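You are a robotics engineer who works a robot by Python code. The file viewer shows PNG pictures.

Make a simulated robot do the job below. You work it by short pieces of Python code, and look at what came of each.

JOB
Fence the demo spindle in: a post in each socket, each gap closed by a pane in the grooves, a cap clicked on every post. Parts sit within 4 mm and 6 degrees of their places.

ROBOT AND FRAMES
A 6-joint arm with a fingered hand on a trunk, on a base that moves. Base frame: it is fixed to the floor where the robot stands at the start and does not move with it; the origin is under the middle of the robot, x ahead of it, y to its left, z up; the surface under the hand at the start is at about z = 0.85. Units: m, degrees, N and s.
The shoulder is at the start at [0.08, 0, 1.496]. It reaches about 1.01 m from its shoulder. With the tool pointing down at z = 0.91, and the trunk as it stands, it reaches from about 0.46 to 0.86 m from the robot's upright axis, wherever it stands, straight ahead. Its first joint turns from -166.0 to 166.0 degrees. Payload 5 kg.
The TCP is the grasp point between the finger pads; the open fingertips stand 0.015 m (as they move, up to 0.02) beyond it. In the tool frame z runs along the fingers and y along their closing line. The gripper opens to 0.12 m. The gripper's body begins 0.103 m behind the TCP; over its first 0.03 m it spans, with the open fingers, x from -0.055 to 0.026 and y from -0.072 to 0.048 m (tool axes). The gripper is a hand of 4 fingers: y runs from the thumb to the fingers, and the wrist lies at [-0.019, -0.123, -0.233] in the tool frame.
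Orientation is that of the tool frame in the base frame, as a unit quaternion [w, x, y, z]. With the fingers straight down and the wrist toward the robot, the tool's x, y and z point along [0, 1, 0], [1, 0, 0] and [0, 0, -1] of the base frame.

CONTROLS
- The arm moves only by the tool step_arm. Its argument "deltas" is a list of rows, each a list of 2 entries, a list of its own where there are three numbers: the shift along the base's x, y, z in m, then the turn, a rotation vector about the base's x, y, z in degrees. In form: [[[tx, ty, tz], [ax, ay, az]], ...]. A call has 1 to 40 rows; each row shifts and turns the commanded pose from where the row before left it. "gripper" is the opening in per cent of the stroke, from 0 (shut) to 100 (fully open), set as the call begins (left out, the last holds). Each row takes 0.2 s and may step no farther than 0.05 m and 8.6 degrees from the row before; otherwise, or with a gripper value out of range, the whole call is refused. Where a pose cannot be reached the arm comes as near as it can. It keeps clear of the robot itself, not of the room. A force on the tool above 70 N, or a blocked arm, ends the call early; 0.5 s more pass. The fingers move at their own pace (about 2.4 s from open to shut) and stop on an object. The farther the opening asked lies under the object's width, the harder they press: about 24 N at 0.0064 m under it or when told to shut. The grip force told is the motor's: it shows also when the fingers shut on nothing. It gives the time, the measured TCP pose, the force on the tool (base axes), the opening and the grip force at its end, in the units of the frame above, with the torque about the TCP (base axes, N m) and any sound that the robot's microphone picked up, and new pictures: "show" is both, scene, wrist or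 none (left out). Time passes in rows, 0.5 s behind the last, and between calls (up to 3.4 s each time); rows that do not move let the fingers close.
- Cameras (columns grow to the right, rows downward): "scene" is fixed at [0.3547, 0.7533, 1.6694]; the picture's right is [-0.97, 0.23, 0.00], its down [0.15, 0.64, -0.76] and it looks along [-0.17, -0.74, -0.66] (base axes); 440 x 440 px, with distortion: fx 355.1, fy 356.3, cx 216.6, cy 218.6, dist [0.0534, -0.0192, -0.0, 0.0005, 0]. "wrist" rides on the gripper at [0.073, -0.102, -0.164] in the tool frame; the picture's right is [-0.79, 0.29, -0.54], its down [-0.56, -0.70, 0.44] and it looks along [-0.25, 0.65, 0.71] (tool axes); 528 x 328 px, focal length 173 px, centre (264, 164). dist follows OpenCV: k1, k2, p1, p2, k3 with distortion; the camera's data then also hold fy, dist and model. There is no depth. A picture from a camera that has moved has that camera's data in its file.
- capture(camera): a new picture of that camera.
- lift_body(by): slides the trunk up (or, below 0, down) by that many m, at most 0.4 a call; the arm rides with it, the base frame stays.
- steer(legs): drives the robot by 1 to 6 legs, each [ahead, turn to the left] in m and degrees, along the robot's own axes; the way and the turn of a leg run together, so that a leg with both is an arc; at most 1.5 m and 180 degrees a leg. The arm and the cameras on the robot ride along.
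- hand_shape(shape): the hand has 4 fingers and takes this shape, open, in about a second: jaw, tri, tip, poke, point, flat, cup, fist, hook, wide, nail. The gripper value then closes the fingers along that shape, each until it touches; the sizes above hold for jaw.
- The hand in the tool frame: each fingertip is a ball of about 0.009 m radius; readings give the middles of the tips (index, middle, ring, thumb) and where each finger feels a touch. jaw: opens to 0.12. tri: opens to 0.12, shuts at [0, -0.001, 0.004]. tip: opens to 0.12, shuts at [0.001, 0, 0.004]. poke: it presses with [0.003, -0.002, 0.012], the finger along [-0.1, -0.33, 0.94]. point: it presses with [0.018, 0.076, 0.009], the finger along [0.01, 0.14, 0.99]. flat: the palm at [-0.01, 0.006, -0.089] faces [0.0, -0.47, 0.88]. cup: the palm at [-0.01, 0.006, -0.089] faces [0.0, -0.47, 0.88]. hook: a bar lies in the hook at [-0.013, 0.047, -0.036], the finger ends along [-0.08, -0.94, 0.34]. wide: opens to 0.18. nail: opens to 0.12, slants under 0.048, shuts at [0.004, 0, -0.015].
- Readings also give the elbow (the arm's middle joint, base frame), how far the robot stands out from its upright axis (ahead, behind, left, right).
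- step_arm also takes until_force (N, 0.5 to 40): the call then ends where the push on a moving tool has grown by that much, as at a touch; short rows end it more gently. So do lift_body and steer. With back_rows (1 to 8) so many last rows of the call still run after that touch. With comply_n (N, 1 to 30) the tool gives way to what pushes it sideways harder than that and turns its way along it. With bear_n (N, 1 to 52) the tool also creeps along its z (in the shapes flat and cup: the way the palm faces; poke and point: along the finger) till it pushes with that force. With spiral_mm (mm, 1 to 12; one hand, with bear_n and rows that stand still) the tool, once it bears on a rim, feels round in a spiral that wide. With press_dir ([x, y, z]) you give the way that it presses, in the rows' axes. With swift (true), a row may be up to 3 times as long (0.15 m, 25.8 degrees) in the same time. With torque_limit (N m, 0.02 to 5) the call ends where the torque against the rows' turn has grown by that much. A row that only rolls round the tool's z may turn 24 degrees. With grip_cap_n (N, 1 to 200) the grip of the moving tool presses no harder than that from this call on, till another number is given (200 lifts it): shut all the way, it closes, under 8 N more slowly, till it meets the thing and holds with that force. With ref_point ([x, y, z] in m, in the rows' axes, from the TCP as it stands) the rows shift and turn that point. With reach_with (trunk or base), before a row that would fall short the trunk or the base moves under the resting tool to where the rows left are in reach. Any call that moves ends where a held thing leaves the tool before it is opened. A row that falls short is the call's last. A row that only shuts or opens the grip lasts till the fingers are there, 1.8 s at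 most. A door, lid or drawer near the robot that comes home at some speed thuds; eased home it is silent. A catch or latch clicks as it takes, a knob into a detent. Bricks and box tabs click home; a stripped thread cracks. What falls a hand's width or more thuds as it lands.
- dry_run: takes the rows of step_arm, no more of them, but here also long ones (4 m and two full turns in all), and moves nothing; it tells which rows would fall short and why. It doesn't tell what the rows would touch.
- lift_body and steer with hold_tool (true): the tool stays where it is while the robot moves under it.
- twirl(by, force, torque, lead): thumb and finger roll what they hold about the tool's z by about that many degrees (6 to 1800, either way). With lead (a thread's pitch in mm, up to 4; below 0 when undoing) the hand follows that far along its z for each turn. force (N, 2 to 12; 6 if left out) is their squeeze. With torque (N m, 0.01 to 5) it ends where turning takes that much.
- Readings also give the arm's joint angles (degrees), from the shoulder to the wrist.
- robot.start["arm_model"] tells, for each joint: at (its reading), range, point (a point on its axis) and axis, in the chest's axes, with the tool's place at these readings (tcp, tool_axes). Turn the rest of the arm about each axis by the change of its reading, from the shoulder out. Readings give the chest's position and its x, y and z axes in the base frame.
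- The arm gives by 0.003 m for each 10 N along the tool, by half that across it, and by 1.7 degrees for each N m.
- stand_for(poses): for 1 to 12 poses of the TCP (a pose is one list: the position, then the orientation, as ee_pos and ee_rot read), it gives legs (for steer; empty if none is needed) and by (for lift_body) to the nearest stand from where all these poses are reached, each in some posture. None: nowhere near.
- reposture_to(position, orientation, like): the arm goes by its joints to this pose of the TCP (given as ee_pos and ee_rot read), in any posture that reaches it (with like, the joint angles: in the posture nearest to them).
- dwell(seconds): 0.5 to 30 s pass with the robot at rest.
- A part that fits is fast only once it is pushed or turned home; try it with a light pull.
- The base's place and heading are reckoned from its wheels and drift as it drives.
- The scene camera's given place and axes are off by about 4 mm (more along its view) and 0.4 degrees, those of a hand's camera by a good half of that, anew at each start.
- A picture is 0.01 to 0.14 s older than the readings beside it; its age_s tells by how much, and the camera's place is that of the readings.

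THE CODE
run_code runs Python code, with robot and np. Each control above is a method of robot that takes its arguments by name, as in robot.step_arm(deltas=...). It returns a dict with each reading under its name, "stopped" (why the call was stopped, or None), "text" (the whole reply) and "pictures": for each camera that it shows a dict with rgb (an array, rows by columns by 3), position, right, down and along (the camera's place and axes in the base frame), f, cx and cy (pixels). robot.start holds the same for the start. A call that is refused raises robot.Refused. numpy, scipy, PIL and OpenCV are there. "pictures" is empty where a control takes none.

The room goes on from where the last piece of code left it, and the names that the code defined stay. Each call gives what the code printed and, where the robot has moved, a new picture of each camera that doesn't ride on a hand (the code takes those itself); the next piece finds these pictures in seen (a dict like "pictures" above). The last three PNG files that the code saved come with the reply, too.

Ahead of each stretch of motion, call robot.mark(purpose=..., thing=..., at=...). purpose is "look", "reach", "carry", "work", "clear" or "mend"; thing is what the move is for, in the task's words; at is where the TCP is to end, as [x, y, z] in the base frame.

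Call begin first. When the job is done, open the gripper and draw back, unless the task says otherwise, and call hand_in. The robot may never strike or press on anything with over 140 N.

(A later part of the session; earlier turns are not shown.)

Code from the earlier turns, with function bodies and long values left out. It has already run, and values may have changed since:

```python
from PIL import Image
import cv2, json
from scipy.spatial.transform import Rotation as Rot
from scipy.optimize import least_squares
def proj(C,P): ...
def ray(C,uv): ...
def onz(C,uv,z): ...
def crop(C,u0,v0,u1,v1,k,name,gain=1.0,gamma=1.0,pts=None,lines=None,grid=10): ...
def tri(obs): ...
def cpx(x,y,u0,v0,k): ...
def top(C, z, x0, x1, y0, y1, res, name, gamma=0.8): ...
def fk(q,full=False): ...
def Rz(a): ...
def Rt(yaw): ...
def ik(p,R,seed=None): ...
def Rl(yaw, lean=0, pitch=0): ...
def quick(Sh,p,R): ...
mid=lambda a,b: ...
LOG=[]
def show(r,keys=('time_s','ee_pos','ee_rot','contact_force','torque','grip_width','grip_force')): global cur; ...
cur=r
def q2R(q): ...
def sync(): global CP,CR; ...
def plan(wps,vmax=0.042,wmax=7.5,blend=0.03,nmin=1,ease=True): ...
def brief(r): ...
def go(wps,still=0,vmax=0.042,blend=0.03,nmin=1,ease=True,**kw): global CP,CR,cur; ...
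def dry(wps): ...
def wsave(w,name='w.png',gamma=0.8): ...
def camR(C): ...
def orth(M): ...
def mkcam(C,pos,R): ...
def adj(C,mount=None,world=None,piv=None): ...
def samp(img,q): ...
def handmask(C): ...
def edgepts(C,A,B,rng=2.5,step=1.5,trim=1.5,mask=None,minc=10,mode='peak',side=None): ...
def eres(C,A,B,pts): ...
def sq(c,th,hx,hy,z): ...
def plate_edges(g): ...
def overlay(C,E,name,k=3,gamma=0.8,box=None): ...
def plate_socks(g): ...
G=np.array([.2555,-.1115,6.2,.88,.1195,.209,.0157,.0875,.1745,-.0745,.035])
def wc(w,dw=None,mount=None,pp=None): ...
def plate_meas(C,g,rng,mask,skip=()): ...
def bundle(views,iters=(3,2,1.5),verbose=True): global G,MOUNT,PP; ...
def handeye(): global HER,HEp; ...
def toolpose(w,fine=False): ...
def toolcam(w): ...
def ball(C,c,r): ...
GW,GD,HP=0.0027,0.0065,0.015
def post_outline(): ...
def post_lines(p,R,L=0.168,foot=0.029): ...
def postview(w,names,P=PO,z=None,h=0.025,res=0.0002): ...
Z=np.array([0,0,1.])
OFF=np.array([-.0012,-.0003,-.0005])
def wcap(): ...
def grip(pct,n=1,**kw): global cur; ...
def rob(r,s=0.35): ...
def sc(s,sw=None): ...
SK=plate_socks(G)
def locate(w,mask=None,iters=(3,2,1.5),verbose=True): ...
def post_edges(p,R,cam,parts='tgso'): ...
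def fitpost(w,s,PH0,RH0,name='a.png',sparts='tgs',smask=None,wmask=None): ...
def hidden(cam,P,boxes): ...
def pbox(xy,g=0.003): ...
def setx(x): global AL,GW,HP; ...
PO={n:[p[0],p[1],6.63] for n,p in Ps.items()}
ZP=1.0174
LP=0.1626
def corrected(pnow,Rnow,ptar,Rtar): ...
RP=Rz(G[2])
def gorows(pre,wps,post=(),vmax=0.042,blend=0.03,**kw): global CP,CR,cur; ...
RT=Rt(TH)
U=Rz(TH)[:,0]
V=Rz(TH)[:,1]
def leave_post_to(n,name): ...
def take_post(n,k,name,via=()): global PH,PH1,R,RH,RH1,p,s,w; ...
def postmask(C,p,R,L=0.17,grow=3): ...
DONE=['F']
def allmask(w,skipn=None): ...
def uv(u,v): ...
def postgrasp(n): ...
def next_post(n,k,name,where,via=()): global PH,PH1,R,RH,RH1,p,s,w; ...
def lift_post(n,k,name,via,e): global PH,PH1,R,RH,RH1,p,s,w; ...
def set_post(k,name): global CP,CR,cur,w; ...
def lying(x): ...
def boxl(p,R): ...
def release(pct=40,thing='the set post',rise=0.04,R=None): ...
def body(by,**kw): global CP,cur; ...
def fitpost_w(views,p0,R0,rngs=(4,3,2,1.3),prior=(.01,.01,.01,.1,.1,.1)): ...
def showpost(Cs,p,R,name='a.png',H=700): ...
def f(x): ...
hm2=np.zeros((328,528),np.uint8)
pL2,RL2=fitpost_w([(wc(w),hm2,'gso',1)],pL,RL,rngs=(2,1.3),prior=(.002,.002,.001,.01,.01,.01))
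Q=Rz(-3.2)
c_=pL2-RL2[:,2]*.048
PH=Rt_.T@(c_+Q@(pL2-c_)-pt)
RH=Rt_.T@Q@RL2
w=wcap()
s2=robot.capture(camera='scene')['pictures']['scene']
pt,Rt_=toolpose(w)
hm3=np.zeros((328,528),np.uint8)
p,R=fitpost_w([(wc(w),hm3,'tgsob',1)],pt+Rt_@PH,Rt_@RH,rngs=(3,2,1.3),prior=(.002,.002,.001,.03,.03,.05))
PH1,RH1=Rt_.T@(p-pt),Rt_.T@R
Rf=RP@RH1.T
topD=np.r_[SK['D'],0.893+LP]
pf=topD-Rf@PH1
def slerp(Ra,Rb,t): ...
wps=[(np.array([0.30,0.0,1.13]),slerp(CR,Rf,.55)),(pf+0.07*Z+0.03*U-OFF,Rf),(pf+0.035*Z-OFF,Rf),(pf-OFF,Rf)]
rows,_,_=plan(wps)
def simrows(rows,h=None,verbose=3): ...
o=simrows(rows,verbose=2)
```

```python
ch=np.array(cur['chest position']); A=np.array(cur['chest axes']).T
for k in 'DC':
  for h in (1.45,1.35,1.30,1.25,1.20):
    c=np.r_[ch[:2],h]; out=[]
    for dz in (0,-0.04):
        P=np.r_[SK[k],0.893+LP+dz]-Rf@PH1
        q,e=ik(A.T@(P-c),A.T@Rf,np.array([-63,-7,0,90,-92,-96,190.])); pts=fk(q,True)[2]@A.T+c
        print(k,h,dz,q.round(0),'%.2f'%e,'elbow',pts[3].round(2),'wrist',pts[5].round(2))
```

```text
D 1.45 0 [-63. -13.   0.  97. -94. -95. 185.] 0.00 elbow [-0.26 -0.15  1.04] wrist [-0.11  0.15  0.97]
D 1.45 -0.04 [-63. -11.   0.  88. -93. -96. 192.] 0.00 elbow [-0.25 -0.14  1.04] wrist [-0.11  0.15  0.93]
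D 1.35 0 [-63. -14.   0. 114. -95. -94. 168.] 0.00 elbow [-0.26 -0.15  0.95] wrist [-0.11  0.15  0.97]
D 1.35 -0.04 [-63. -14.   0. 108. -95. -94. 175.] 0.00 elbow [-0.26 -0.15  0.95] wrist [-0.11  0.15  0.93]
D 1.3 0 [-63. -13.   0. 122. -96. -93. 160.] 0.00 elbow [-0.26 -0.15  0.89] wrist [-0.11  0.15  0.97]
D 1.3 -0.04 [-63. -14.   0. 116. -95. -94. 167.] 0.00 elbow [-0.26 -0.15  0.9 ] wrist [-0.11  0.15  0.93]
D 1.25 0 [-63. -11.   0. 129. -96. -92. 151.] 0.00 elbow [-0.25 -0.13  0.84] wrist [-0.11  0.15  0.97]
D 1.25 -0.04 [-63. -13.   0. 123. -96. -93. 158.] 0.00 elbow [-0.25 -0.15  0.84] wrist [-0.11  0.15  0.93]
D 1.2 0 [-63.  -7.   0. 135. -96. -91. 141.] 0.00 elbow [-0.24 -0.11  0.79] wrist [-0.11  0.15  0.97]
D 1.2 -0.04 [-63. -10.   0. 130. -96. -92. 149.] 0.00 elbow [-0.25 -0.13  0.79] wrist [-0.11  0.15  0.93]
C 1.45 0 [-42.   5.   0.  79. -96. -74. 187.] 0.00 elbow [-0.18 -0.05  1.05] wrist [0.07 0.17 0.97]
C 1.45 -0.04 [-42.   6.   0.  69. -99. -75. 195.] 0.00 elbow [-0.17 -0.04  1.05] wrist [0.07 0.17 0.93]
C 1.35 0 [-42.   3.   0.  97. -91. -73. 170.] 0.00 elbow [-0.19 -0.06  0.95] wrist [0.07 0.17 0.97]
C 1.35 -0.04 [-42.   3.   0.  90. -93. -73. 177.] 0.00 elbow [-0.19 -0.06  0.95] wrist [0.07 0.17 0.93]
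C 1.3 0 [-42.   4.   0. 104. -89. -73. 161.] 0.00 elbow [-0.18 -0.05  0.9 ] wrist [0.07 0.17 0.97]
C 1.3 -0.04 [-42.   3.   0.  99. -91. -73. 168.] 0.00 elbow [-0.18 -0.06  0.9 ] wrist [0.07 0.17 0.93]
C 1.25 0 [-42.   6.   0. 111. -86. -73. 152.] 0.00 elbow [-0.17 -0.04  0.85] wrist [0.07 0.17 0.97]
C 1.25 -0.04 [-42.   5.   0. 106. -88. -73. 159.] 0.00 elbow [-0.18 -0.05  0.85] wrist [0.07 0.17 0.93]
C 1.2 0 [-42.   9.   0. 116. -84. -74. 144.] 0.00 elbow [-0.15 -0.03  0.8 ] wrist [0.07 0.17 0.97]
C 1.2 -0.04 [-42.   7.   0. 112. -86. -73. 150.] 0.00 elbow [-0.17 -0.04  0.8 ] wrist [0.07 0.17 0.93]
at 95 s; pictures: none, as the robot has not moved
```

```python
ph=pf+0.27*Z-OFF
wps=[(np.array([0.31,-0.04,1.16]),slerp(CR,Rf,.55)),(ph,Rf)]
dry(wps); rows,_,_=plan(wps); o=simrows(rows,verbose=2)
print([ (p+R@(PH1-RH1[:,2]*LP)).round(3).tolist() for p,R,q,pts in o[::2]])
```

```text
every row is in reach
fingertips at the last pose, as now bent (base frame): [[0.142, 0.035, 1.287], [0.143, 0.034, 1.265], [0.139, 0.033, 1.244], [0.136, 0.077, 1.277]]
0 [ 0.453 -0.147  1.127] [  -6.   55.    0.   45.  -38. -105.   80.] e 0.00 elbow [ 0.12 -0.06  1.34] wrist [ 0.46 -0.02  1.36]
2 [ 0.418 -0.121  1.135] [  -9.   39.    0.   76.  -40. -109.   80.] e 0.00 elbow [ 0.05 -0.05  1.26] wrist [ 0.37 -0.    1.37]
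4 [ 0.38  -0.092  1.144] [ -13.   26.    0.   97.  -42. -106.   86.] e 0.00 elbow [-0.02 -0.05  1.2 ] wrist [0.27 0.02 1.36]
6 [ 0.342 -0.064  1.153] [-19.  15.   0. 111. -45. -99.  96.] e 0.00 elbow [-0.1  -0.05  1.17] wrist [0.19 0.05 1.33]
8 [ 0.302 -0.036  1.166] [-26.   5.   0. 119. -52. -91. 110.] e 0.00 elbow [-0.17 -0.07  1.15] wrist [0.1  0.07 1.3 ]
10 [ 0.249 -0.007  1.201] [-37.  -4.   0. 126. -64. -87. 125.] e 0.00 elbow [-0.22 -0.09  1.14] wrist [0.02 0.1  1.29]
12 [0.196 0.022 1.237] [-50. -10.   0. 127. -79. -87. 141.] e 0.00 elbow [-0.25 -0.12  1.14] wrist [-0.05  0.12  1.26]
14 [0.146 0.049 1.271] [-61. -12.   0. 125. -93. -92. 154.] e 0.00 elbow [-0.25 -0.14  1.14] wrist [-0.1   0.15  1.24]
15 [0.137 0.054 1.277] [-63. -12.   0. 125. -96. -93. 156.] e 0.00 elbow [-0.25 -0.14  1.14] wrist [-0.11  0.15  1.24]
[[0.339, -0.152, 1.137], [0.305, -0.127, 1.119], [0.275, -0.099, 1.099], [0.252, -0.071, 1.083], [0.232, -0.042, 1.076], [0.204, -0.012, 1.096], [0.178, 0.019, 1.124], [0.155, 0.048, 1.157]]
at 95 s; pictures: scene
```

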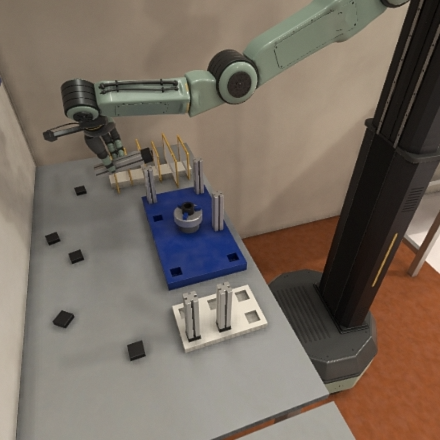

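```python
r=go(wps,vmax=0.036)
w=wcap(); print(cur['fingertips'])
if not r['stopped'] and 0.02<r['grip_width']<0.027:
    body(-0.262)
    w=wcap(); s2=robot.capture(camera='scene')['pictures']['scene']; s2['_f']=s2['rgb'].astype(np.float32)
    pt,Rt_=toolpose(w); p,R=pt+Rt_@PH1,Rt_@RH1
    Ls=boxl(p,R)+[np.array([e[0],e[1]]) for e in plate_edges(G)]
    crop(wc(w),100,60,440,328,4,'a.png',gamma=0.8,lines=Ls,grid=20)
    crop(sc(s2),200,190,290,285,10,'b.png',gamma=0.8,lines=Ls)
```

```text
t 98.4 pos [0.1353, 0.0528, 1.2771] yaw -84.4 z [0.994 0.1   0.051] F [0.2, 0.3, -1.3] T [-0.02, 0.01, -0.01] w 0.0245 gf 20.1 | STOP: None
     touch: [[0.0081, 0.015, 0.0038], [-0.014, 0.0148, 0.0044], [-0.0348, 0.0121, -0.0003], [-0.0011, -0.0156, 0.0029]]
     joints allow a turn about the tool's z of: [30.0, -50.0]
     err mm [-1.8 -1.3 -0. ] J [-63.2, -12.1, 0.0, 124.9, -95.9, -93.2, 155.9]
   cam tool [0.1354 0.0523 1.2778] yaw -84.46 [0.9938 0.0993 0.0497] -cmd mm [-1.7 -1.8  0.7]
[[0.007, 0.0214, 0.0047], [-0.0154, 0.0211, 0.0049], [-0.0353, 0.0202, 0.0006], [-0.0009, -0.0227, 0.0025]]
t 102.1 pos [0.1346, 0.0528, 1.0154] yaw -84.4 z [0.994 0.1   0.051] F [-0.4, 0.2, -2.0] T [-0.01, 0.0, -0.02] w 0.0246 gf 19.7 | STOP: None
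     touch: [[0.0073, 0.0148, 0.0046], [-0.0139, 0.013, 0.0034], [-0.0343, 0.0115, -0.0002], [-0.0002, -0.0161, 0.003]]
     err mm [-2.5 -1.3  0.3] J [-63.2, -12.1, 0.0, 125.0, -95.9, -93.2, 155.8] chest [-0.3103, -0.1019, 1.288]
   cam tool [0.1356 0.054  1.0167] yaw -84.41 [0.9938 0.1001 0.0492] -cmd mm [-1.6 -0.1  1.5]
at 102 s; pictures: scene, a.png, b.png
```

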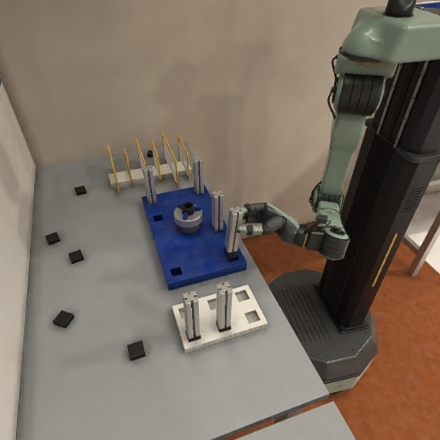

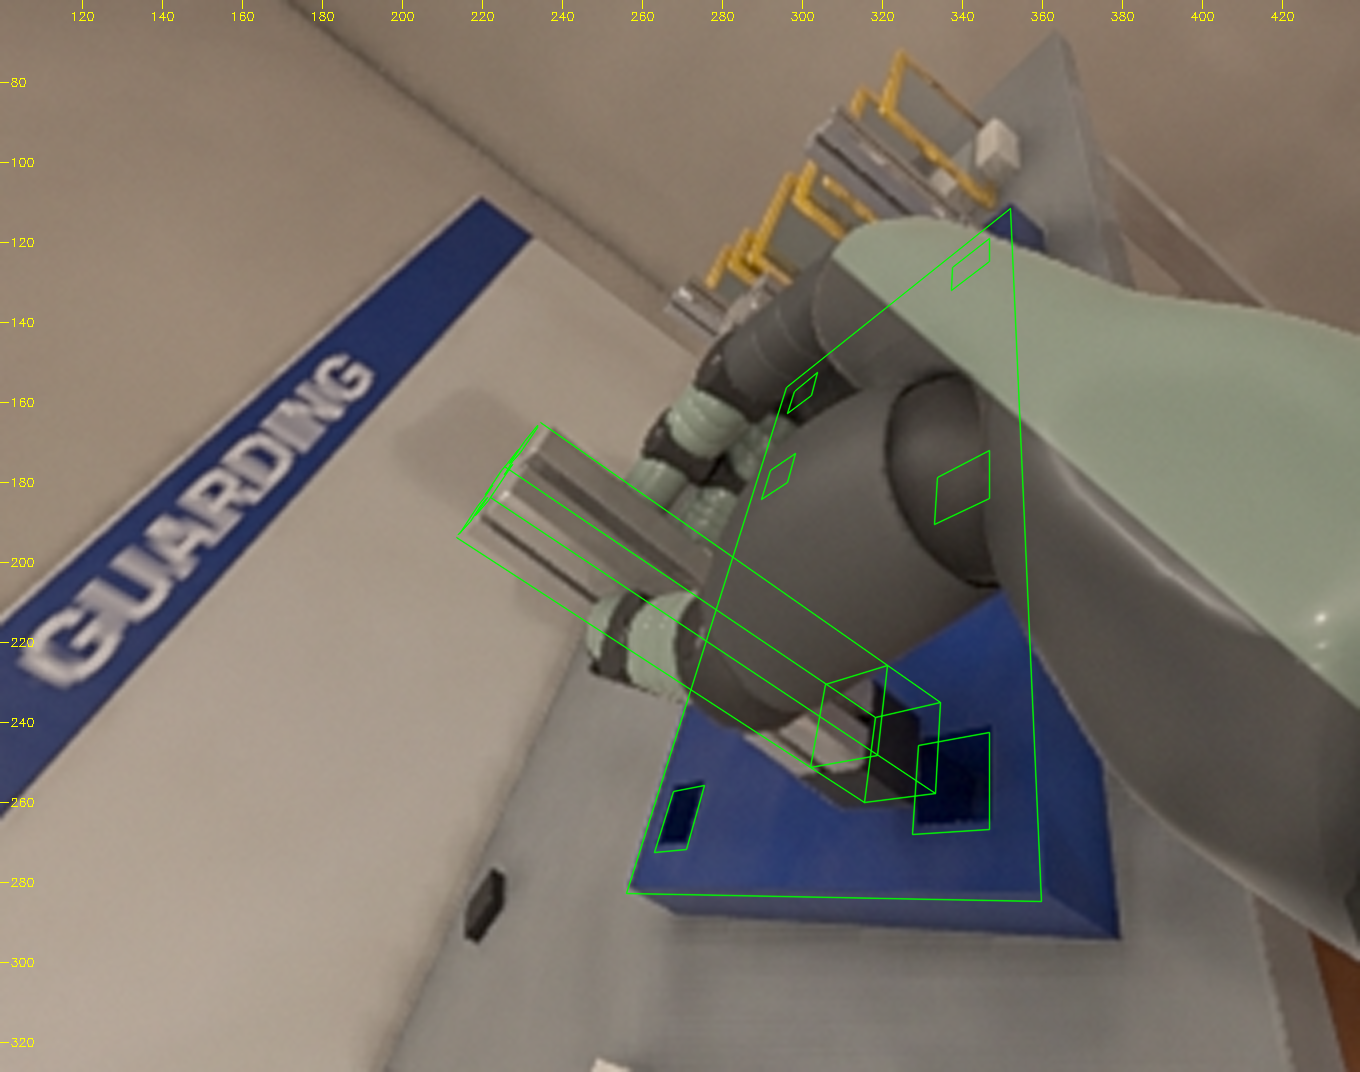

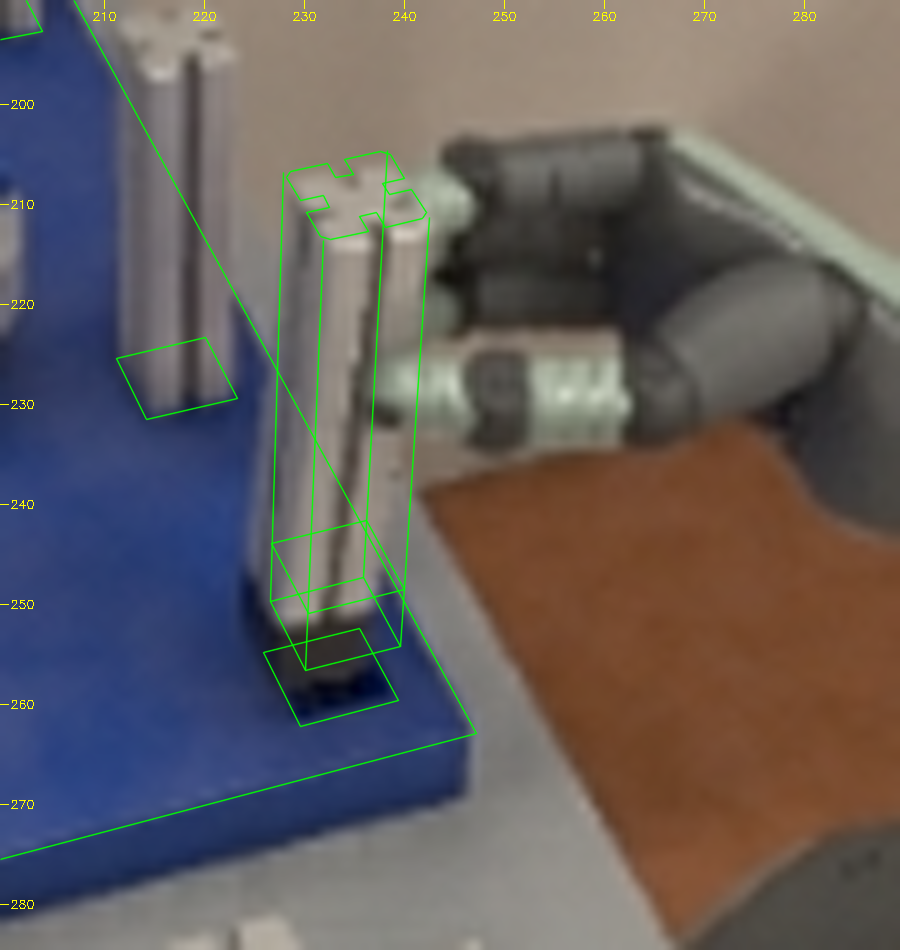

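```python
pt,Rt_=toolpose(w)
Q=Rot.from_rotvec(V*np.radians(-3.5)).as_matrix(); p0=pt+Q@(Rt_@PH1); R0=Q@Rt_@RH1
m=hm3|postmask(wc(w),p0,R0,grow=2)
def plate_meas2(C,rng,mask):
    E=[]
    for A,B,ref,n in plate_edges(G):
        if n[0]=='P' and (C['position']-A)@((A+B)/2-ref)>0:
            E.append((A,B,ref,'first'))
        elif n[0]=='P': E.append((A,B,ref,'peak'))
        elif n[0] not in DONE: E.append((A,B,ref,'first'))
    M=[]
    for A,B,ref,mode in E:
        k=8 if np.linalg.norm(B-A)>.1 else 1; pts=[]
        for t0 in np.arange(k)/k:
            pts+=[(t0+t/k,q) for t,q in edgepts(C,A+t0*(B-A),A+(t0+1/k)*(B-A),rng=rng,step=3 if k>1 else 1.5,mask=mask,side=ref,mode=mode,minc=5)]
        if len(pts)>=2: M.append((A,B,pts))
    return M
def locate2(w,mask,iters=(3,2,1.5),sig=0.003):
    for rng in iters:
        M=plate_meas2(wc(w,w['dw']),rng,mask)
        f=lambda x:np.r_[rob(np.concatenate([eres(wc(w,x),A,B,pts) for A,B,pts in M]))*.6,x/np.array([sig]*3+[.002]*3)]
        r=least_squares(f,w['dw'],x_scale=1e-3); w['dw']=r.x
    sd=np.sqrt(np.diag(np.linalg.inv(r.jac.T@r.jac)))
    print('   located2',(r.x[:3]*1000).round(1),np.degrees(r.x[3:]).round(2),'sd',(sd[:3]*1000).round(1),len(r.fun)-6,'med %.2f'%(np.median(np.abs(r.fun[:-6]))/.6*.35))
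locate2(w,m)
sm=np.zeros((440,440),np.uint8); sm[200:236,236:]=1
p,R=fitpost_w([(wc(w,w['dw']),hm3,'tgsob',1),(sc(s2),sm,'tso',1)],p0+w['dw'][:3],R0,rngs=(3,2,1.3),prior=(.003,.003,.002,.03,.05,.03))
print(p,'foot',p-R[:,2]*LP,R,SK['D'])
Ls=boxl(p,R)+[np.array([e[0],e[1]]) for e in plate_edges(G)]
crop(wc(w,w['dw']),200,150,390,300,7,'a.png',gamma=0.7,lines=Ls,grid=20)
crop(sc(s2),210,195,260,275,12,'b.png',gamma=0.8,lines=Ls);
```

```text
located2 [ 1.6  2.  -1. ] [0.03 0.   0.03] sd [0.5 0.6 1. ] 102 med 0.19
    t1:0.1 t1:0.3 g1:0.0 b1:-0.6 o1:-1.1 t2:0.2 t2:0.0 g2:-0.1 b2:-0.0 o2:0.0 s:0.0 s:-0.0 St1:-0.3 St1:-0.3 Ss:-1.1 Ss:-0.1
[0.1473 0.0544 1.0647] foot [0.1577 0.0595 0.9025] [[ 0.9921 -0.1073 -0.0643]
 [ 0.1054  0.9939 -0.0314]
 [ 0.0673  0.0244  0.9974]] [0.1495 0.0527]
at 102 s; pictures: a.png, b.png
```

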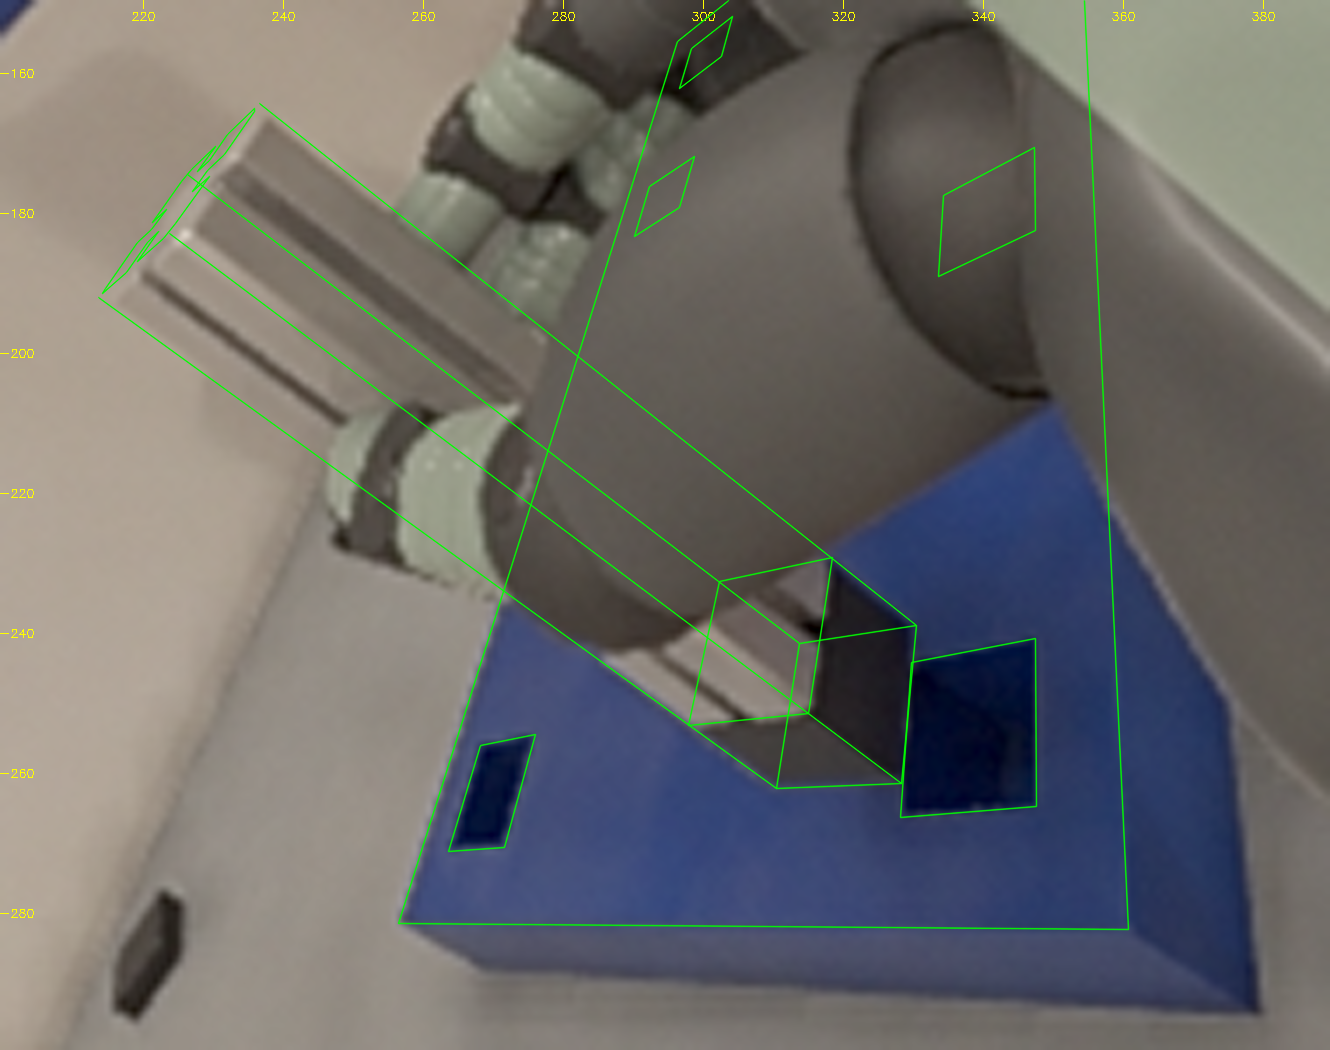

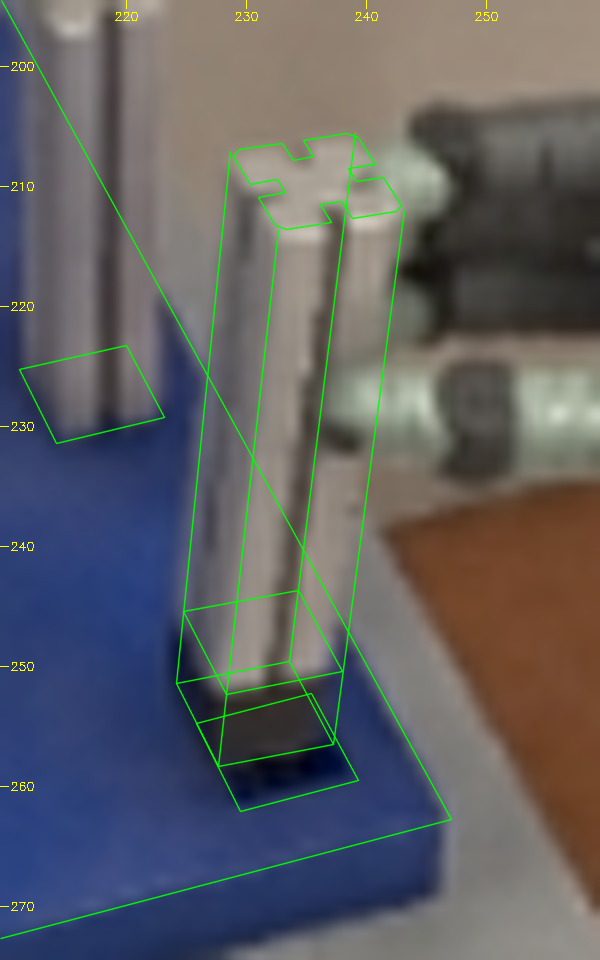

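```python
foot=p-R[:,2]*LP; pt,Rt_=toolpose(w,True); PH1,RH1=Rt_.T@(p-pt),Rt_.T@R; print(PH1,RH1[:,2])
c1,R1=corrected(foot,R,np.r_[SK['D'],0.8865],RP); print((c1-CP)*1000)
dw_prev=w['dw'].copy()
go([(c1,R1)],vmax=0.008)
def look_side():
    global w,s2,p,R
    w=wcap(); s2=robot.capture(camera='scene')['pictures']['scene']; s2['_f']=s2['rgb'].astype(np.float32)
    w['dw']=dw_prev.copy(); pt,Rt_=toolpose(w,True); p0,R0=pt+Rt_@PH1,Rt_@RH1
    locate2(w,hm3|postmask(wc(w,w['dw']),p0,R0,grow=2)); pt,Rt_=toolpose(w,True); p0,R0=pt+Rt_@PH1,Rt_@RH1
    p,R=fitpost_w([(wc(w,w['dw']),hm3,'tgso',1),(sc(s2),sm,'ts',1)],p0,R0,rngs=(2.5,2,1.3),prior=(.002,.002,.002,.02,.03,.02))
    print('top',p,'foot',p-R[:,2]*LP,'axis',R[:,2],'yaw %.2f'%np.degrees(np.arctan2(R[1,0],R[0,0])),SK['D'],'in hand',Rt_.T@(p-pt),Rt_.T@R[:,2])
    Ls=boxl(p,R)+[np.array([e[0],e[1]]) for e in plate_edges(G)]
    a=crop(wc(w,w['dw']),200,150,380,290,6,None,gamma=0.7,lines=Ls,grid=20)
    b=crop(sc(s2),212,200,252,270,12,None,gamma=0.8,lines=Ls); Image.fromarray(np.hstack([a,b])).save('a.png')
look_side()
```

```text
[0.0484 0.0054 0.0123] [ 0.9965  0.0811 -0.018 ]
[ -0.9398  -3.3418 -14.7382]
t 102.9 pos [0.1324, 0.0501, 1.001] yaw -83.2 z [ 0.993  0.116 -0.019] F [0.1, -0.5, -2.1] T [0.0, 0.01, 0.0] w 0.0246 gf 19.6 | STOP: None
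     touch: [[0.0088, 0.0148, 0.0051], [-0.0134, 0.0127, 0.0045], [-0.0348, 0.0123, 0.0005], [0.0005, -0.0163, 0.003]]
     joints allow a turn about the tool's z of: [40.0, -40.0]
     err mm [-3.8 -0.7  0.6] J [-63.5, -13.6, 0.0, 125.8, -93.5, -93.3, 153.2]
   cam tool [0.135  0.0503 1.001 ] yaw -83.23 [ 0.993   0.1164 -0.0177] -cmd mm [-1.2 -0.5  0.6]
   located2 [ 0.7  2.1 -1.2] [ 0.01 -0.01  0.02] sd [0.6 0.6 1.1] 74 med 0.19
    t1:-0.0 t1:0.0 g1:0.1 o1:0.0 o1:0.4 t2:-0.1 t2:0.1 g2:-0.0 o2:0.0 o2:-0.1 s:0.2 s:-0.2 St1:-0.4 St1:-0.6 Ss:0.0 Ss:-0.1
top [0.1488 0.0528 1.0459] foot [0.1521 0.0511 0.8834] axis [-0.0208  0.0107  0.9997] yaw 7.55 [0.1495 0.0527] in hand [0.0461 0.0051 0.0122] [ 0.9968  0.0715 -0.0369]
at 103 s; pictures: scene, a.png
```

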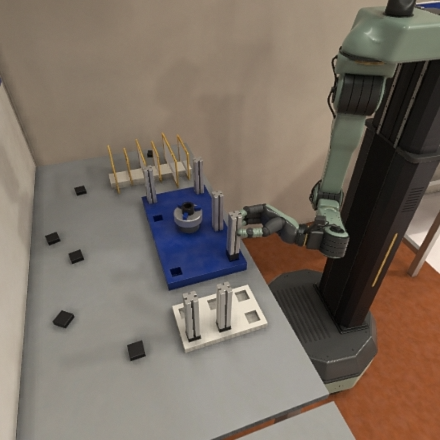

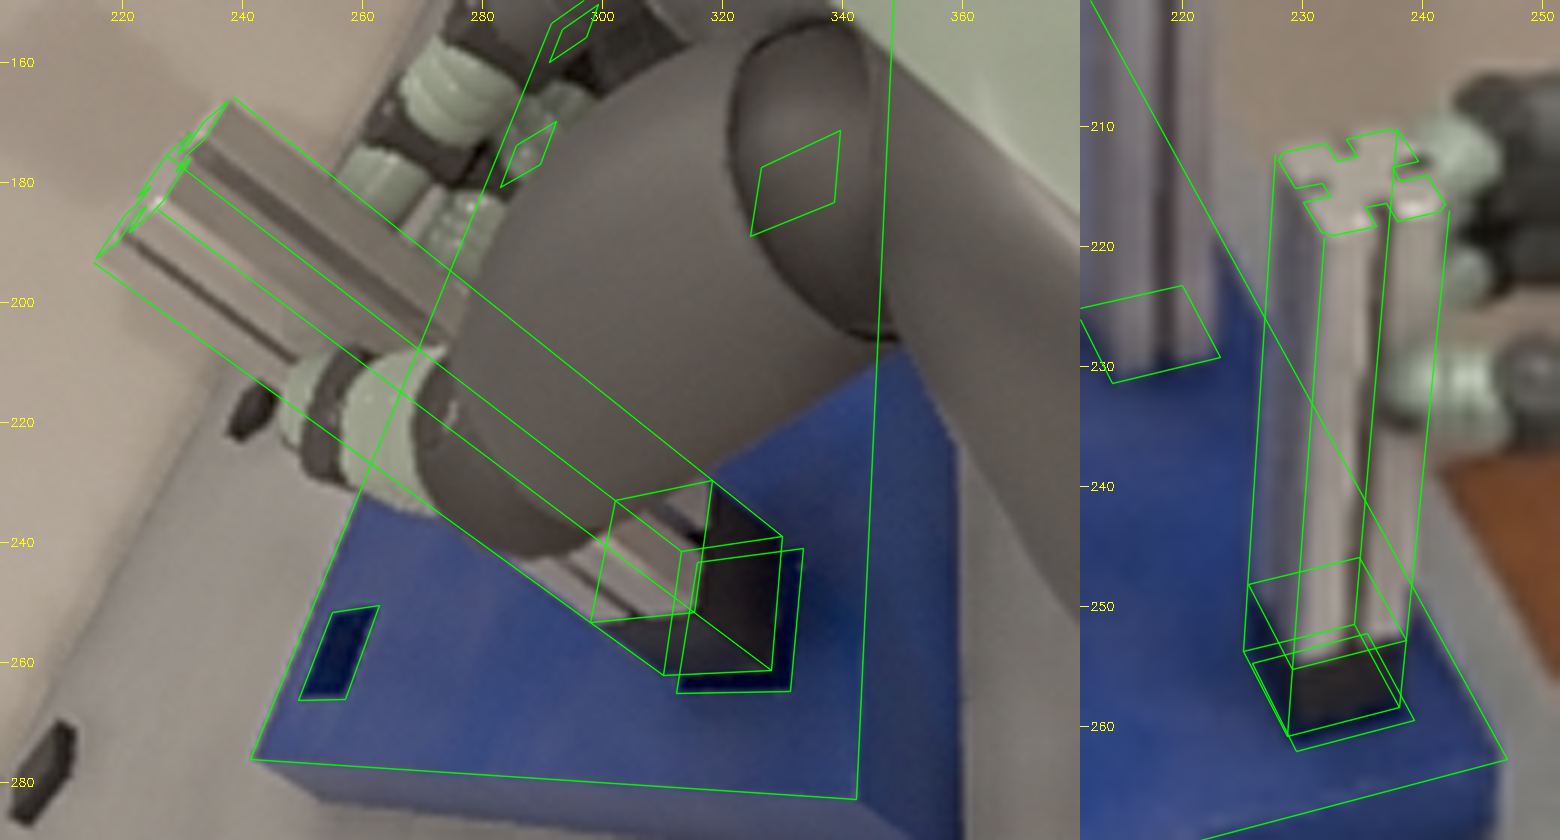

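```python
def groove_res(C,p,R,zs):
    out=[]
    img=C['rgb'].astype(np.float32).mean(2)
    for z in zs:
        P=p+R@np.array([0,HP-0.002,z]); q=proj(C,P)[0]; v=int(round(q[1])); xs=np.arange(int(round(q[0]))-2,int(round(q[0]))+3)
        pr=img[v-1:v+2,xs].mean(0); d=np.clip(np.sort(pr)[-2]-pr,0,None); u=(d@xs)/d.sum()
        out.append(u-q[0])
    return np.round(out,2)
zs=np.linspace(-.015,-.13,9)
print('E',groove_res(sc(s2),np.r_[SK['E'],ZP],RP,zs))
print('F',groove_res(sc(s2),np.r_[SK['F'],ZP],RP,zs))
for n in 'de': print(n,groove_res(sc(s2),np.r_[PO[n][:2],ZP],RP,zs))
print('held',groove_res(sc(s2),p,R,zs))
```

```text
E [0.04 0.01 0.   0.05 0.   0.   0.02 0.06 0.19]
F [-0.09 -0.09 -0.12  0.01  0.15  0.14  0.04  0.1   0.04]
d [-0.39  0.12 -0.01 -0.11  0.07 -0.08 -0.25  0.15  0.07]
e [-0.21 -0.11 -0.27 -0.43 -0.37 -0.27 -0.16 -0.06 -0.08]
held [0.23 0.52 0.94 0.62 0.56 0.62 0.33 0.5  0.69]
at 103 s; pictures: none, as the robot has not moved
```

```python
foot=np.array([0.1505,0.0521,0.8853]); Rm=slerp(RP,R,0.6)
c1,R1=corrected(foot,Rm,np.r_[SK['D'],0.8845],RP); print((c1-CP)*1000)
def rows_to(c1,R1,downs,fr=(0.7,0.3),**kw):
    global cur,CP,CR
    rv=np.degrees(Rot.from_matrix(R1@CR.T).as_rotvec()); d=c1-CP
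    rows=[[(d*f).tolist(),(rv*f).tolist()] for f in fr]+[[[0,0,-float(z)],[0,0,0]] for z in downs]
    r=robot.step_arm(deltas=rows,**kw); cur=r; LOG.append(r); brief(r)
    if r['stopped']: sync()
    else: CP,CR=c1-sum(downs)*Z,R1
    return r
rows_to(c1,R1,(.002,.003,.004,.005,.005,.005,.005,.003),until_force=7)
look_side()
```

```text
[ 0.4338  0.0294 -0.6292]
t 105.8 pos [0.1329, 0.0511, 0.971] yaw -84.1 z [ 0.995  0.101 -0.025] F [0.8, -0.1, 1.9] T [-0.02, 0.0, -0.05] w 0.0246 gf 20.2 | STOP: stopped in row 10: the force on the tool changed by as much as was asked; the commanded pose now lies on the row's line, as far along as the tool got
     touch: [[0.0081, 0.0144, 0.0053], [-0.0144, 0.0135, 0.0039], [-0.0349, 0.0117, -0.0004], [-0.0002, -0.016, 0.0028]]
     joints allow a turn about the tool's z of: [30.0, -40.0]
     stopped in row 10: the force on the tool changed by as much as was asked; the commanded pose now lies on the row's line, as far along as the tool got
   cam tool [0.1339 0.0509 0.97  ] yaw -84.07 [ 0.9945  0.1014 -0.0244] -cmd mm [ 1.  -0.2 -1. ]
   located2 [ 2.1  2.2 -0.1] [-0.01 -0.03  0.02] sd [1.3 0.6 1.1] 61 med 0.18
    t1:0.1 t1:-0.0 g1:0.1 o1:0.1 o1:0.2 t2:-0.1 t2:-0.0 g2:-0.0 o2:-0.1 o2:-0.0 s:0.1 s:-0.0 St1:-0.9 St1:-0.9 Ss:0.4 Ss:0.1
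top [0.1494 0.053  1.0169] foot [0.152  0.0522 0.8543] axis [-0.0162  0.0051  0.9999] yaw 6.78 [0.1495 0.0527] in hand [0.047  0.005  0.0121] [ 0.9969  0.0686 -0.0395]
at 106 s; pictures: scene, a.png
```

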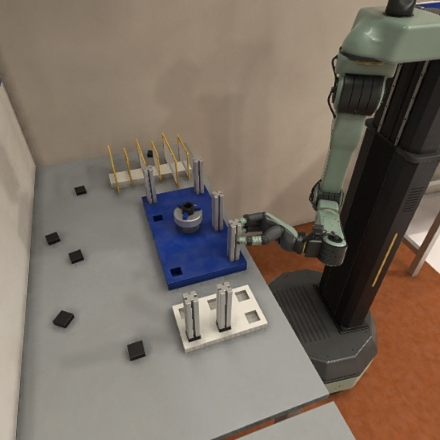

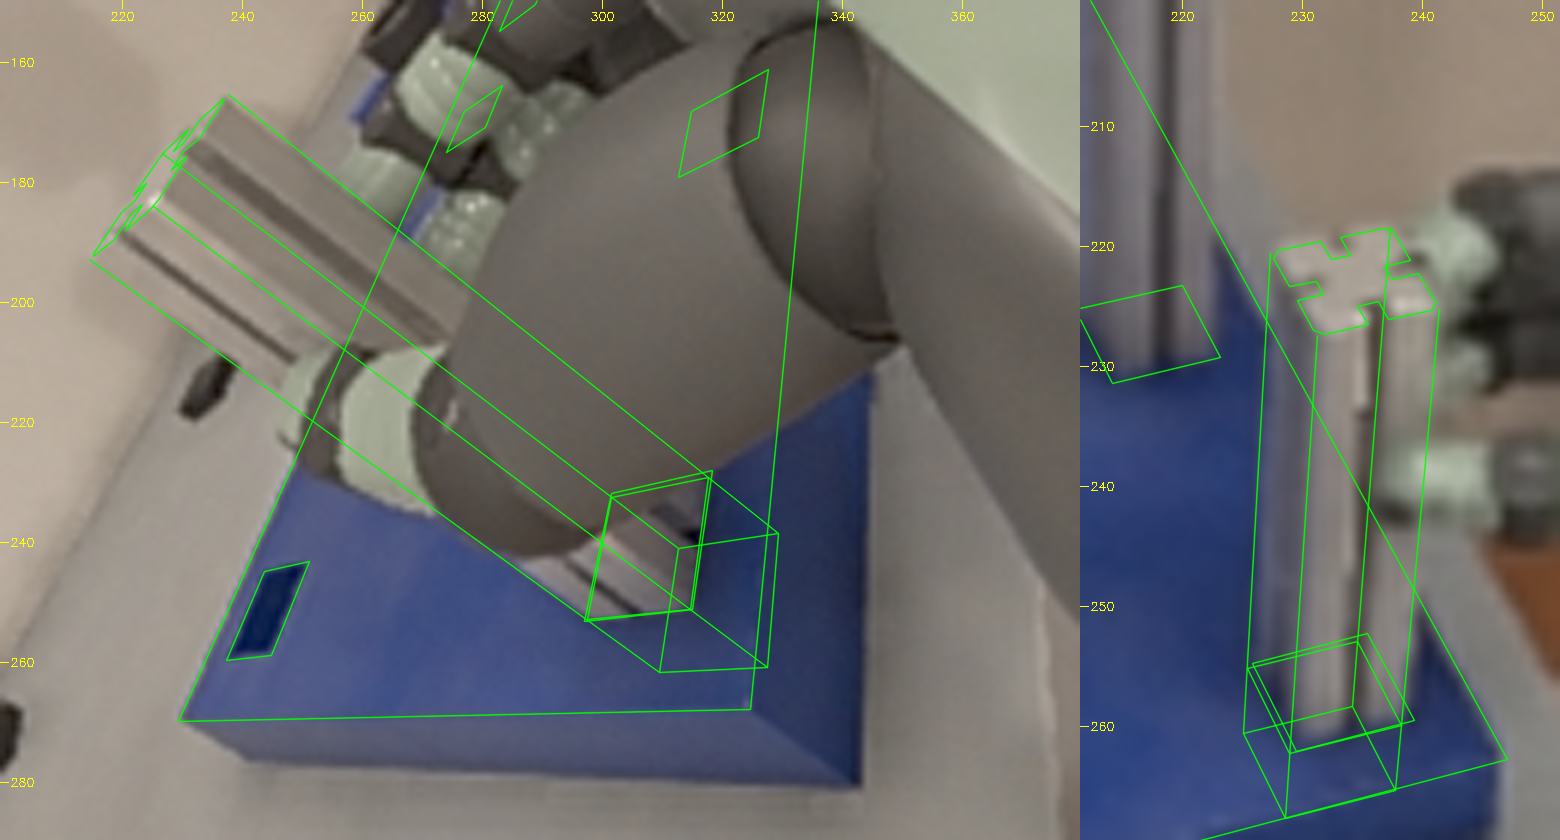

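```python
DONE.append('D')
if release(pct=42):
    go([(CP-0.04*U+0.01*Z,None)],vmax=0.02)
    body(1.55-cur['chest position'][2])
    sync()
    g=postgrasp('e')-np.array([-.002,.001,-.0004])
    wps=[(np.r_[g[:2],1.10]-0.02*V,RT),(np.r_[g[:2],1.07],RT),(np.r_[g[:2],1.035],RT)]
    dry(wps); rows,_,_=plan(wps); o=simrows(rows,verbose=2)
```

```text
t 107.4 pos [0.133, 0.051, 0.9705] yaw -84.1 z [ 0.995  0.101 -0.026] F [0.1, -0.5, 0.3] T [-0.01, -0.01, -0.02] w 0.0486 gf 0.1 | STOP: None
     mean force: [0.1, -0.3, 0.8]
     joints allow a turn about the tool's z of: [30.0, -40.0]
     tips [[0.0077, 0.034, 0.0047], [-0.0147, 0.0332, 0.0048], [-0.0357, 0.0353, -0.0001], [-0.0001, -0.0364, 0.0042]]
t 108.6 pos [0.0928, 0.044, 0.9812] yaw -84.0 z [ 0.994  0.102 -0.026] F [-0.4, 0.1, -0.4] T [0.0, 0.0, -0.01] w 0.0486 gf 0.0 | STOP: None
     joints allow a turn about the tool's z of: [30.0, -60.0]
     err mm [-0.4 -2.5  0.2] J [-71.2, -16.7, 0.0, 125.3, -95.4, -101.8, 156.4]
t 112.1 pos [0.093, 0.0453, 1.2426] yaw -84.0 z [ 0.994  0.102 -0.026] F [0.1, -0.1, -0.5] T [0.02, -0.03, -0.01] w 0.0486 gf 0.2 | STOP: None
     err mm [-0.2 -1.2 -0.3] J [-71.2, -16.6, 0.0, 124.8, -95.4, -101.8, 156.9] chest [-0.3112, -0.1029, 1.5529]
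every row is in reach
fingertips at the last pose, as now bent (base frame): [[0.262, 0.278, 1.03], [0.265, 0.255, 1.03], [0.269, 0.234, 1.035], [0.194, 0.262, 1.031]]
0 [0.096 0.05  1.239] [ -71.  -17.    0.  125.  -94. -100.  155.] e 0.00 elbow [-0.26 -0.18  1.15] wrist [-0.15  0.14  1.22]
2 [0.112 0.074 1.223] [-69. -18.   0. 127. -88. -92. 144.] e 0.00 elbow [-0.26 -0.19  1.15] wrist [-0.15  0.13  1.23]
4 [0.13  0.099 1.204] [-65. -18.   0. 129. -80. -83. 130.] e 0.00 elbow [-0.27 -0.19  1.15] wrist [-0.13  0.12  1.24]
6 [0.147 0.125 1.186] [-59. -17.   0. 131. -68. -75. 111.] e 0.00 elbow [-0.27 -0.17  1.15] wrist [-0.11  0.11  1.26]
8 [0.165 0.151 1.168] [-53. -12.   0. 131. -54. -73.  90.] e 0.00 elbow [-0.26 -0.14  1.15] wrist [-0.07  0.11  1.28]
10 [0.183 0.176 1.15 ] [-48.  -6.   0. 129. -41. -75.  69.] e 0.00 elbow [-0.23 -0.1   1.14] wrist [-0.03  0.13  1.3 ]
12 [0.2   0.202 1.132] [-45.   2.   0. 124. -31. -82.  52.] e 0.00 elbow [-0.19 -0.06  1.15] wrist [0.02 0.15 1.32]
14 [0.218 0.228 1.114] [-43.  11.   0. 115. -24. -88.  38.] e 0.00 elbow [-0.15 -0.02  1.16] wrist [0.07 0.18 1.33]
16 [0.229 0.257 1.082] [-43.  17.   0. 103. -21. -89.  31.] e 0.00 elbow [-0.12  0.01  1.18] wrist [0.11 0.22 1.31]
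18 [0.229 0.267 1.035] [-44.  16.   0.  97. -22. -83.  35.] e 0.00 elbow [-0.13  0.    1.17] wrist [0.11 0.23 1.27]
at 112 s; pictures: scene
```

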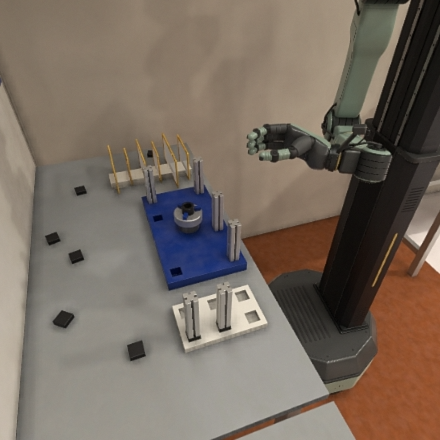

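```python
robot.mark(purpose='reach',thing='fifth post',at=g.tolist())
go(wps,gripper=38,blend=0.02)
w=wcap(); locate(w,allmask(w)); pt,Rt_=toolpose(w,True); e=Rt_.T@(np.r_[PO['e'][:2],ZP]-pt); print('post in tool',e)
p,R,PH1,RH1=fitpost(w,None,e,Rt_.T@RP,wmask=hm2); print(PH1)
```

```text
t 116.2 pos [0.23, 0.267, 1.0352] yaw 6.5 z [-0.001 -0.001 -1.   ] F [0.6, -0.8, 0.3] T [0.01, 0.0, 0.02] w 0.0452 gf 0.1 | STOP: None
     joints allow a turn about the tool's z of: [70.0, -170.0]
     err mm [1.4 0.3 0.2] J [-43.8, 16.2, 0.0, 97.2, -21.9, -83.4, 34.5]
   cam tool [0.2305 0.2664 1.0362] yaw 6.71 [-0.0032 -0.0017 -1.    ] -cmd mm [ 1.9 -0.3  1.2]
   located: dw mm [-0.   0.2 -0.3] [ 0.05  0.02 -0.  ] n 39 med 0.08 tool [0.2304 0.2668 1.0358] -cmd [1.8 0.1 0.8] [-0.0035 -0.0009 -1.    ] yaw 6.70
post in tool [-0.003  -0.0026  0.0184]
   dx mm [-1.4  0.3  0.2] rot [1.92 1.69 0.76]
    o0:-0.1 o0:-0.3 t1:0.0 t1:0.0 g1:0.2 o1:-0.2 o1:-0.0 t2:0.1 t2:-0.1 g2:-0.0 o2:-0.7 o3:-0.0 s:-0.5 s:0.1
    top [0.2285 0.2621 1.0172] foot [0.2226 0.2663 0.8547] axis [ 0.0366 -0.0256  0.999 ] yaw 5.89
[-0.0044 -0.0024  0.0186]
at 116 s; pictures: scene, a.png
```

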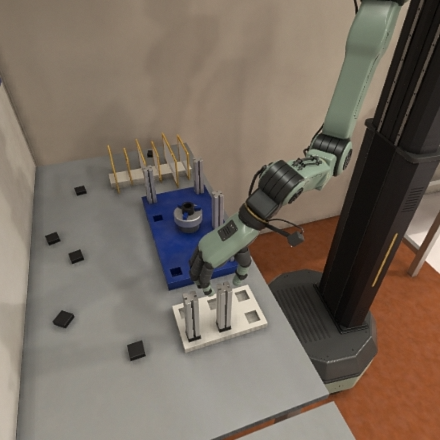

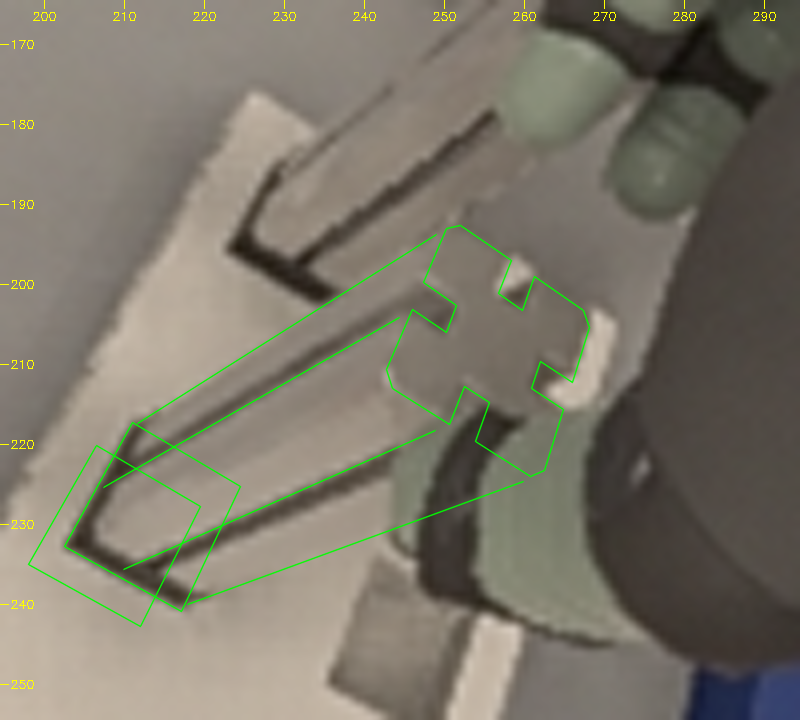

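```python
OFF=np.array([.0017,0,.0005])
def postgrasp(n): return np.r_[PO[n][:2],1.0]+0.005*V-0.001*U
g=postgrasp('e')-OFF
go([(np.r_[g[:2],1.027],RT),(g,RT)],vmax=0.014,blend=0.004)
w=wcap(); locate(w,allmask(w)); pt,Rt_=toolpose(w,True); e=Rt_.T@(np.r_[PO['e'][:2],ZP]-pt); print('post in tool',e)
if np.hypot(e[0]+.005,e[1]-.001)<0.002: lift_post('e','B','fifth post to the far middle socket',[uv(0.085,0.07)],e)
```

```text
t 117.4 pos [0.2255, 0.2672, 1.0001] yaw 6.5 z [ 0.  0. -1.] F [-0.3, 0.0, 0.9] T [0.01, -0.01, 0.01] w 0.0452 gf 0.0 | STOP: None
     joints allow a turn about the tool's z of: [110.0, -150.0]
     err mm [ 0.7 -1.2  0.6] J [-44.2, 14.5, 0.0, 93.3, -22.4, -78.2, 37.1]
   cam tool [0.2246 0.269  0.9993] yaw 6.53 [-0.0019  0.0002 -1.    ] -cmd mm [-0.2  0.6 -0.2]
   located: dw mm [0.7 0.4 0.1] [ 0.04 -0.06  0.07] n 35 med 0.11 tool [0.2256 0.2696 0.9994] -cmd [ 0.8  1.2 -0.1] [-0.0009  0.001  -1.    ] yaw 6.60
post in tool [-0.0063  0.0017 -0.018 ]
t 118.7 pos [0.2255, 0.2673, 0.9998] yaw 6.5 z [ 0.  0. -1.] F [0.2, 0.9, 0.0] T [0.02, -0.05, 0.0] w 0.0244 gf 24.3 | STOP: None
     mean force: [-0.02, -0.13, 0.22]
     touch: [[0.0077, 0.0153, 0.0044], [-0.0131, 0.0141, 0.0048], -, [0.0, -0.015, 0.0028]]
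     joints allow a turn about the tool's z of: [110.0, -150.0]
     tips [[0.008, 0.0219, 0.0049], [-0.0133, 0.0223, 0.0044], [-0.0359, 0.0151, 0.0], [-0.0004, -0.0212, 0.0027]]
t 122.5 pos [0.3496, -0.1685, 1.0352] yaw 6.6 z [-0.003 -0.    -1.   ] F [-0.3, -0.6, -2.1] T [-0.02, 0.0, 0.02] w 0.0226 gf 17.0 | STOP: None
     touch: [[0.0083, 0.0144, 0.0048], [-0.0145, 0.0141, 0.0045], -, [0.0005, -0.016, 0.0031]]
     joints allow a turn about the tool's z of: [120.0, -130.0]
     err mm [0.8 0.8 1.7] J [13.1, 15.5, 0.0, 98.0, 11.5, -78.5, -17.9]
   cam tool [ 0.3519 -0.1685  1.0353] yaw 6.74 [-0.0049 -0.0013 -1.    ] -cmd mm [3.1 0.7 1.8]
   located: dw mm [-0.  -0.1 -1. ] [ 0.09 -0.01 -0.01] n 145 med 0.11 tool [ 0.3519 -0.1684  1.0343] -cmd [3.1 0.8 0.8] [-0.0047  0.0004 -1.    ] yaw 6.73
   dx mm [ 0.6  0.5 -0.2] rot [ 0.82 -0.14  0.42]
    o0:0.1 t1:-0.0 t1:0.1 g1:0.2 o1:0.1 o1:-0.1 t2:0.0 t2:-0.0 g2:-0.1 s:0.1 s:0.0 St1:-0.0 St1:-0.1
    top [ 0.3546 -0.1739  1.0524] foot [ 0.3516 -0.1745  0.8898] axis [0.0187 0.0036 0.9998] yaw 6.32
   dx mm [-0.   0.1 -0.1] rot [0.05 0.   0.04]
    o0:0.0 t1:0.0 t1:0.1 g1:0.2 o1:0.0 o1:-0.1 t2:-0.0 t2:-0.1 g2:-0.1 s:0.1 s:0.0 St1:-0.0 St1:-0.1
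    top [ 0.3548 -0.1739  1.0523] foot [ 0.3516 -0.1745  0.8897] axis [0.0195 0.0037 0.9998] yaw 6.28
socket [ 0.3522 -0.1754] foot off mm [-0.6091  0.9165]
at 123 s; pictures: scene, a.png
```

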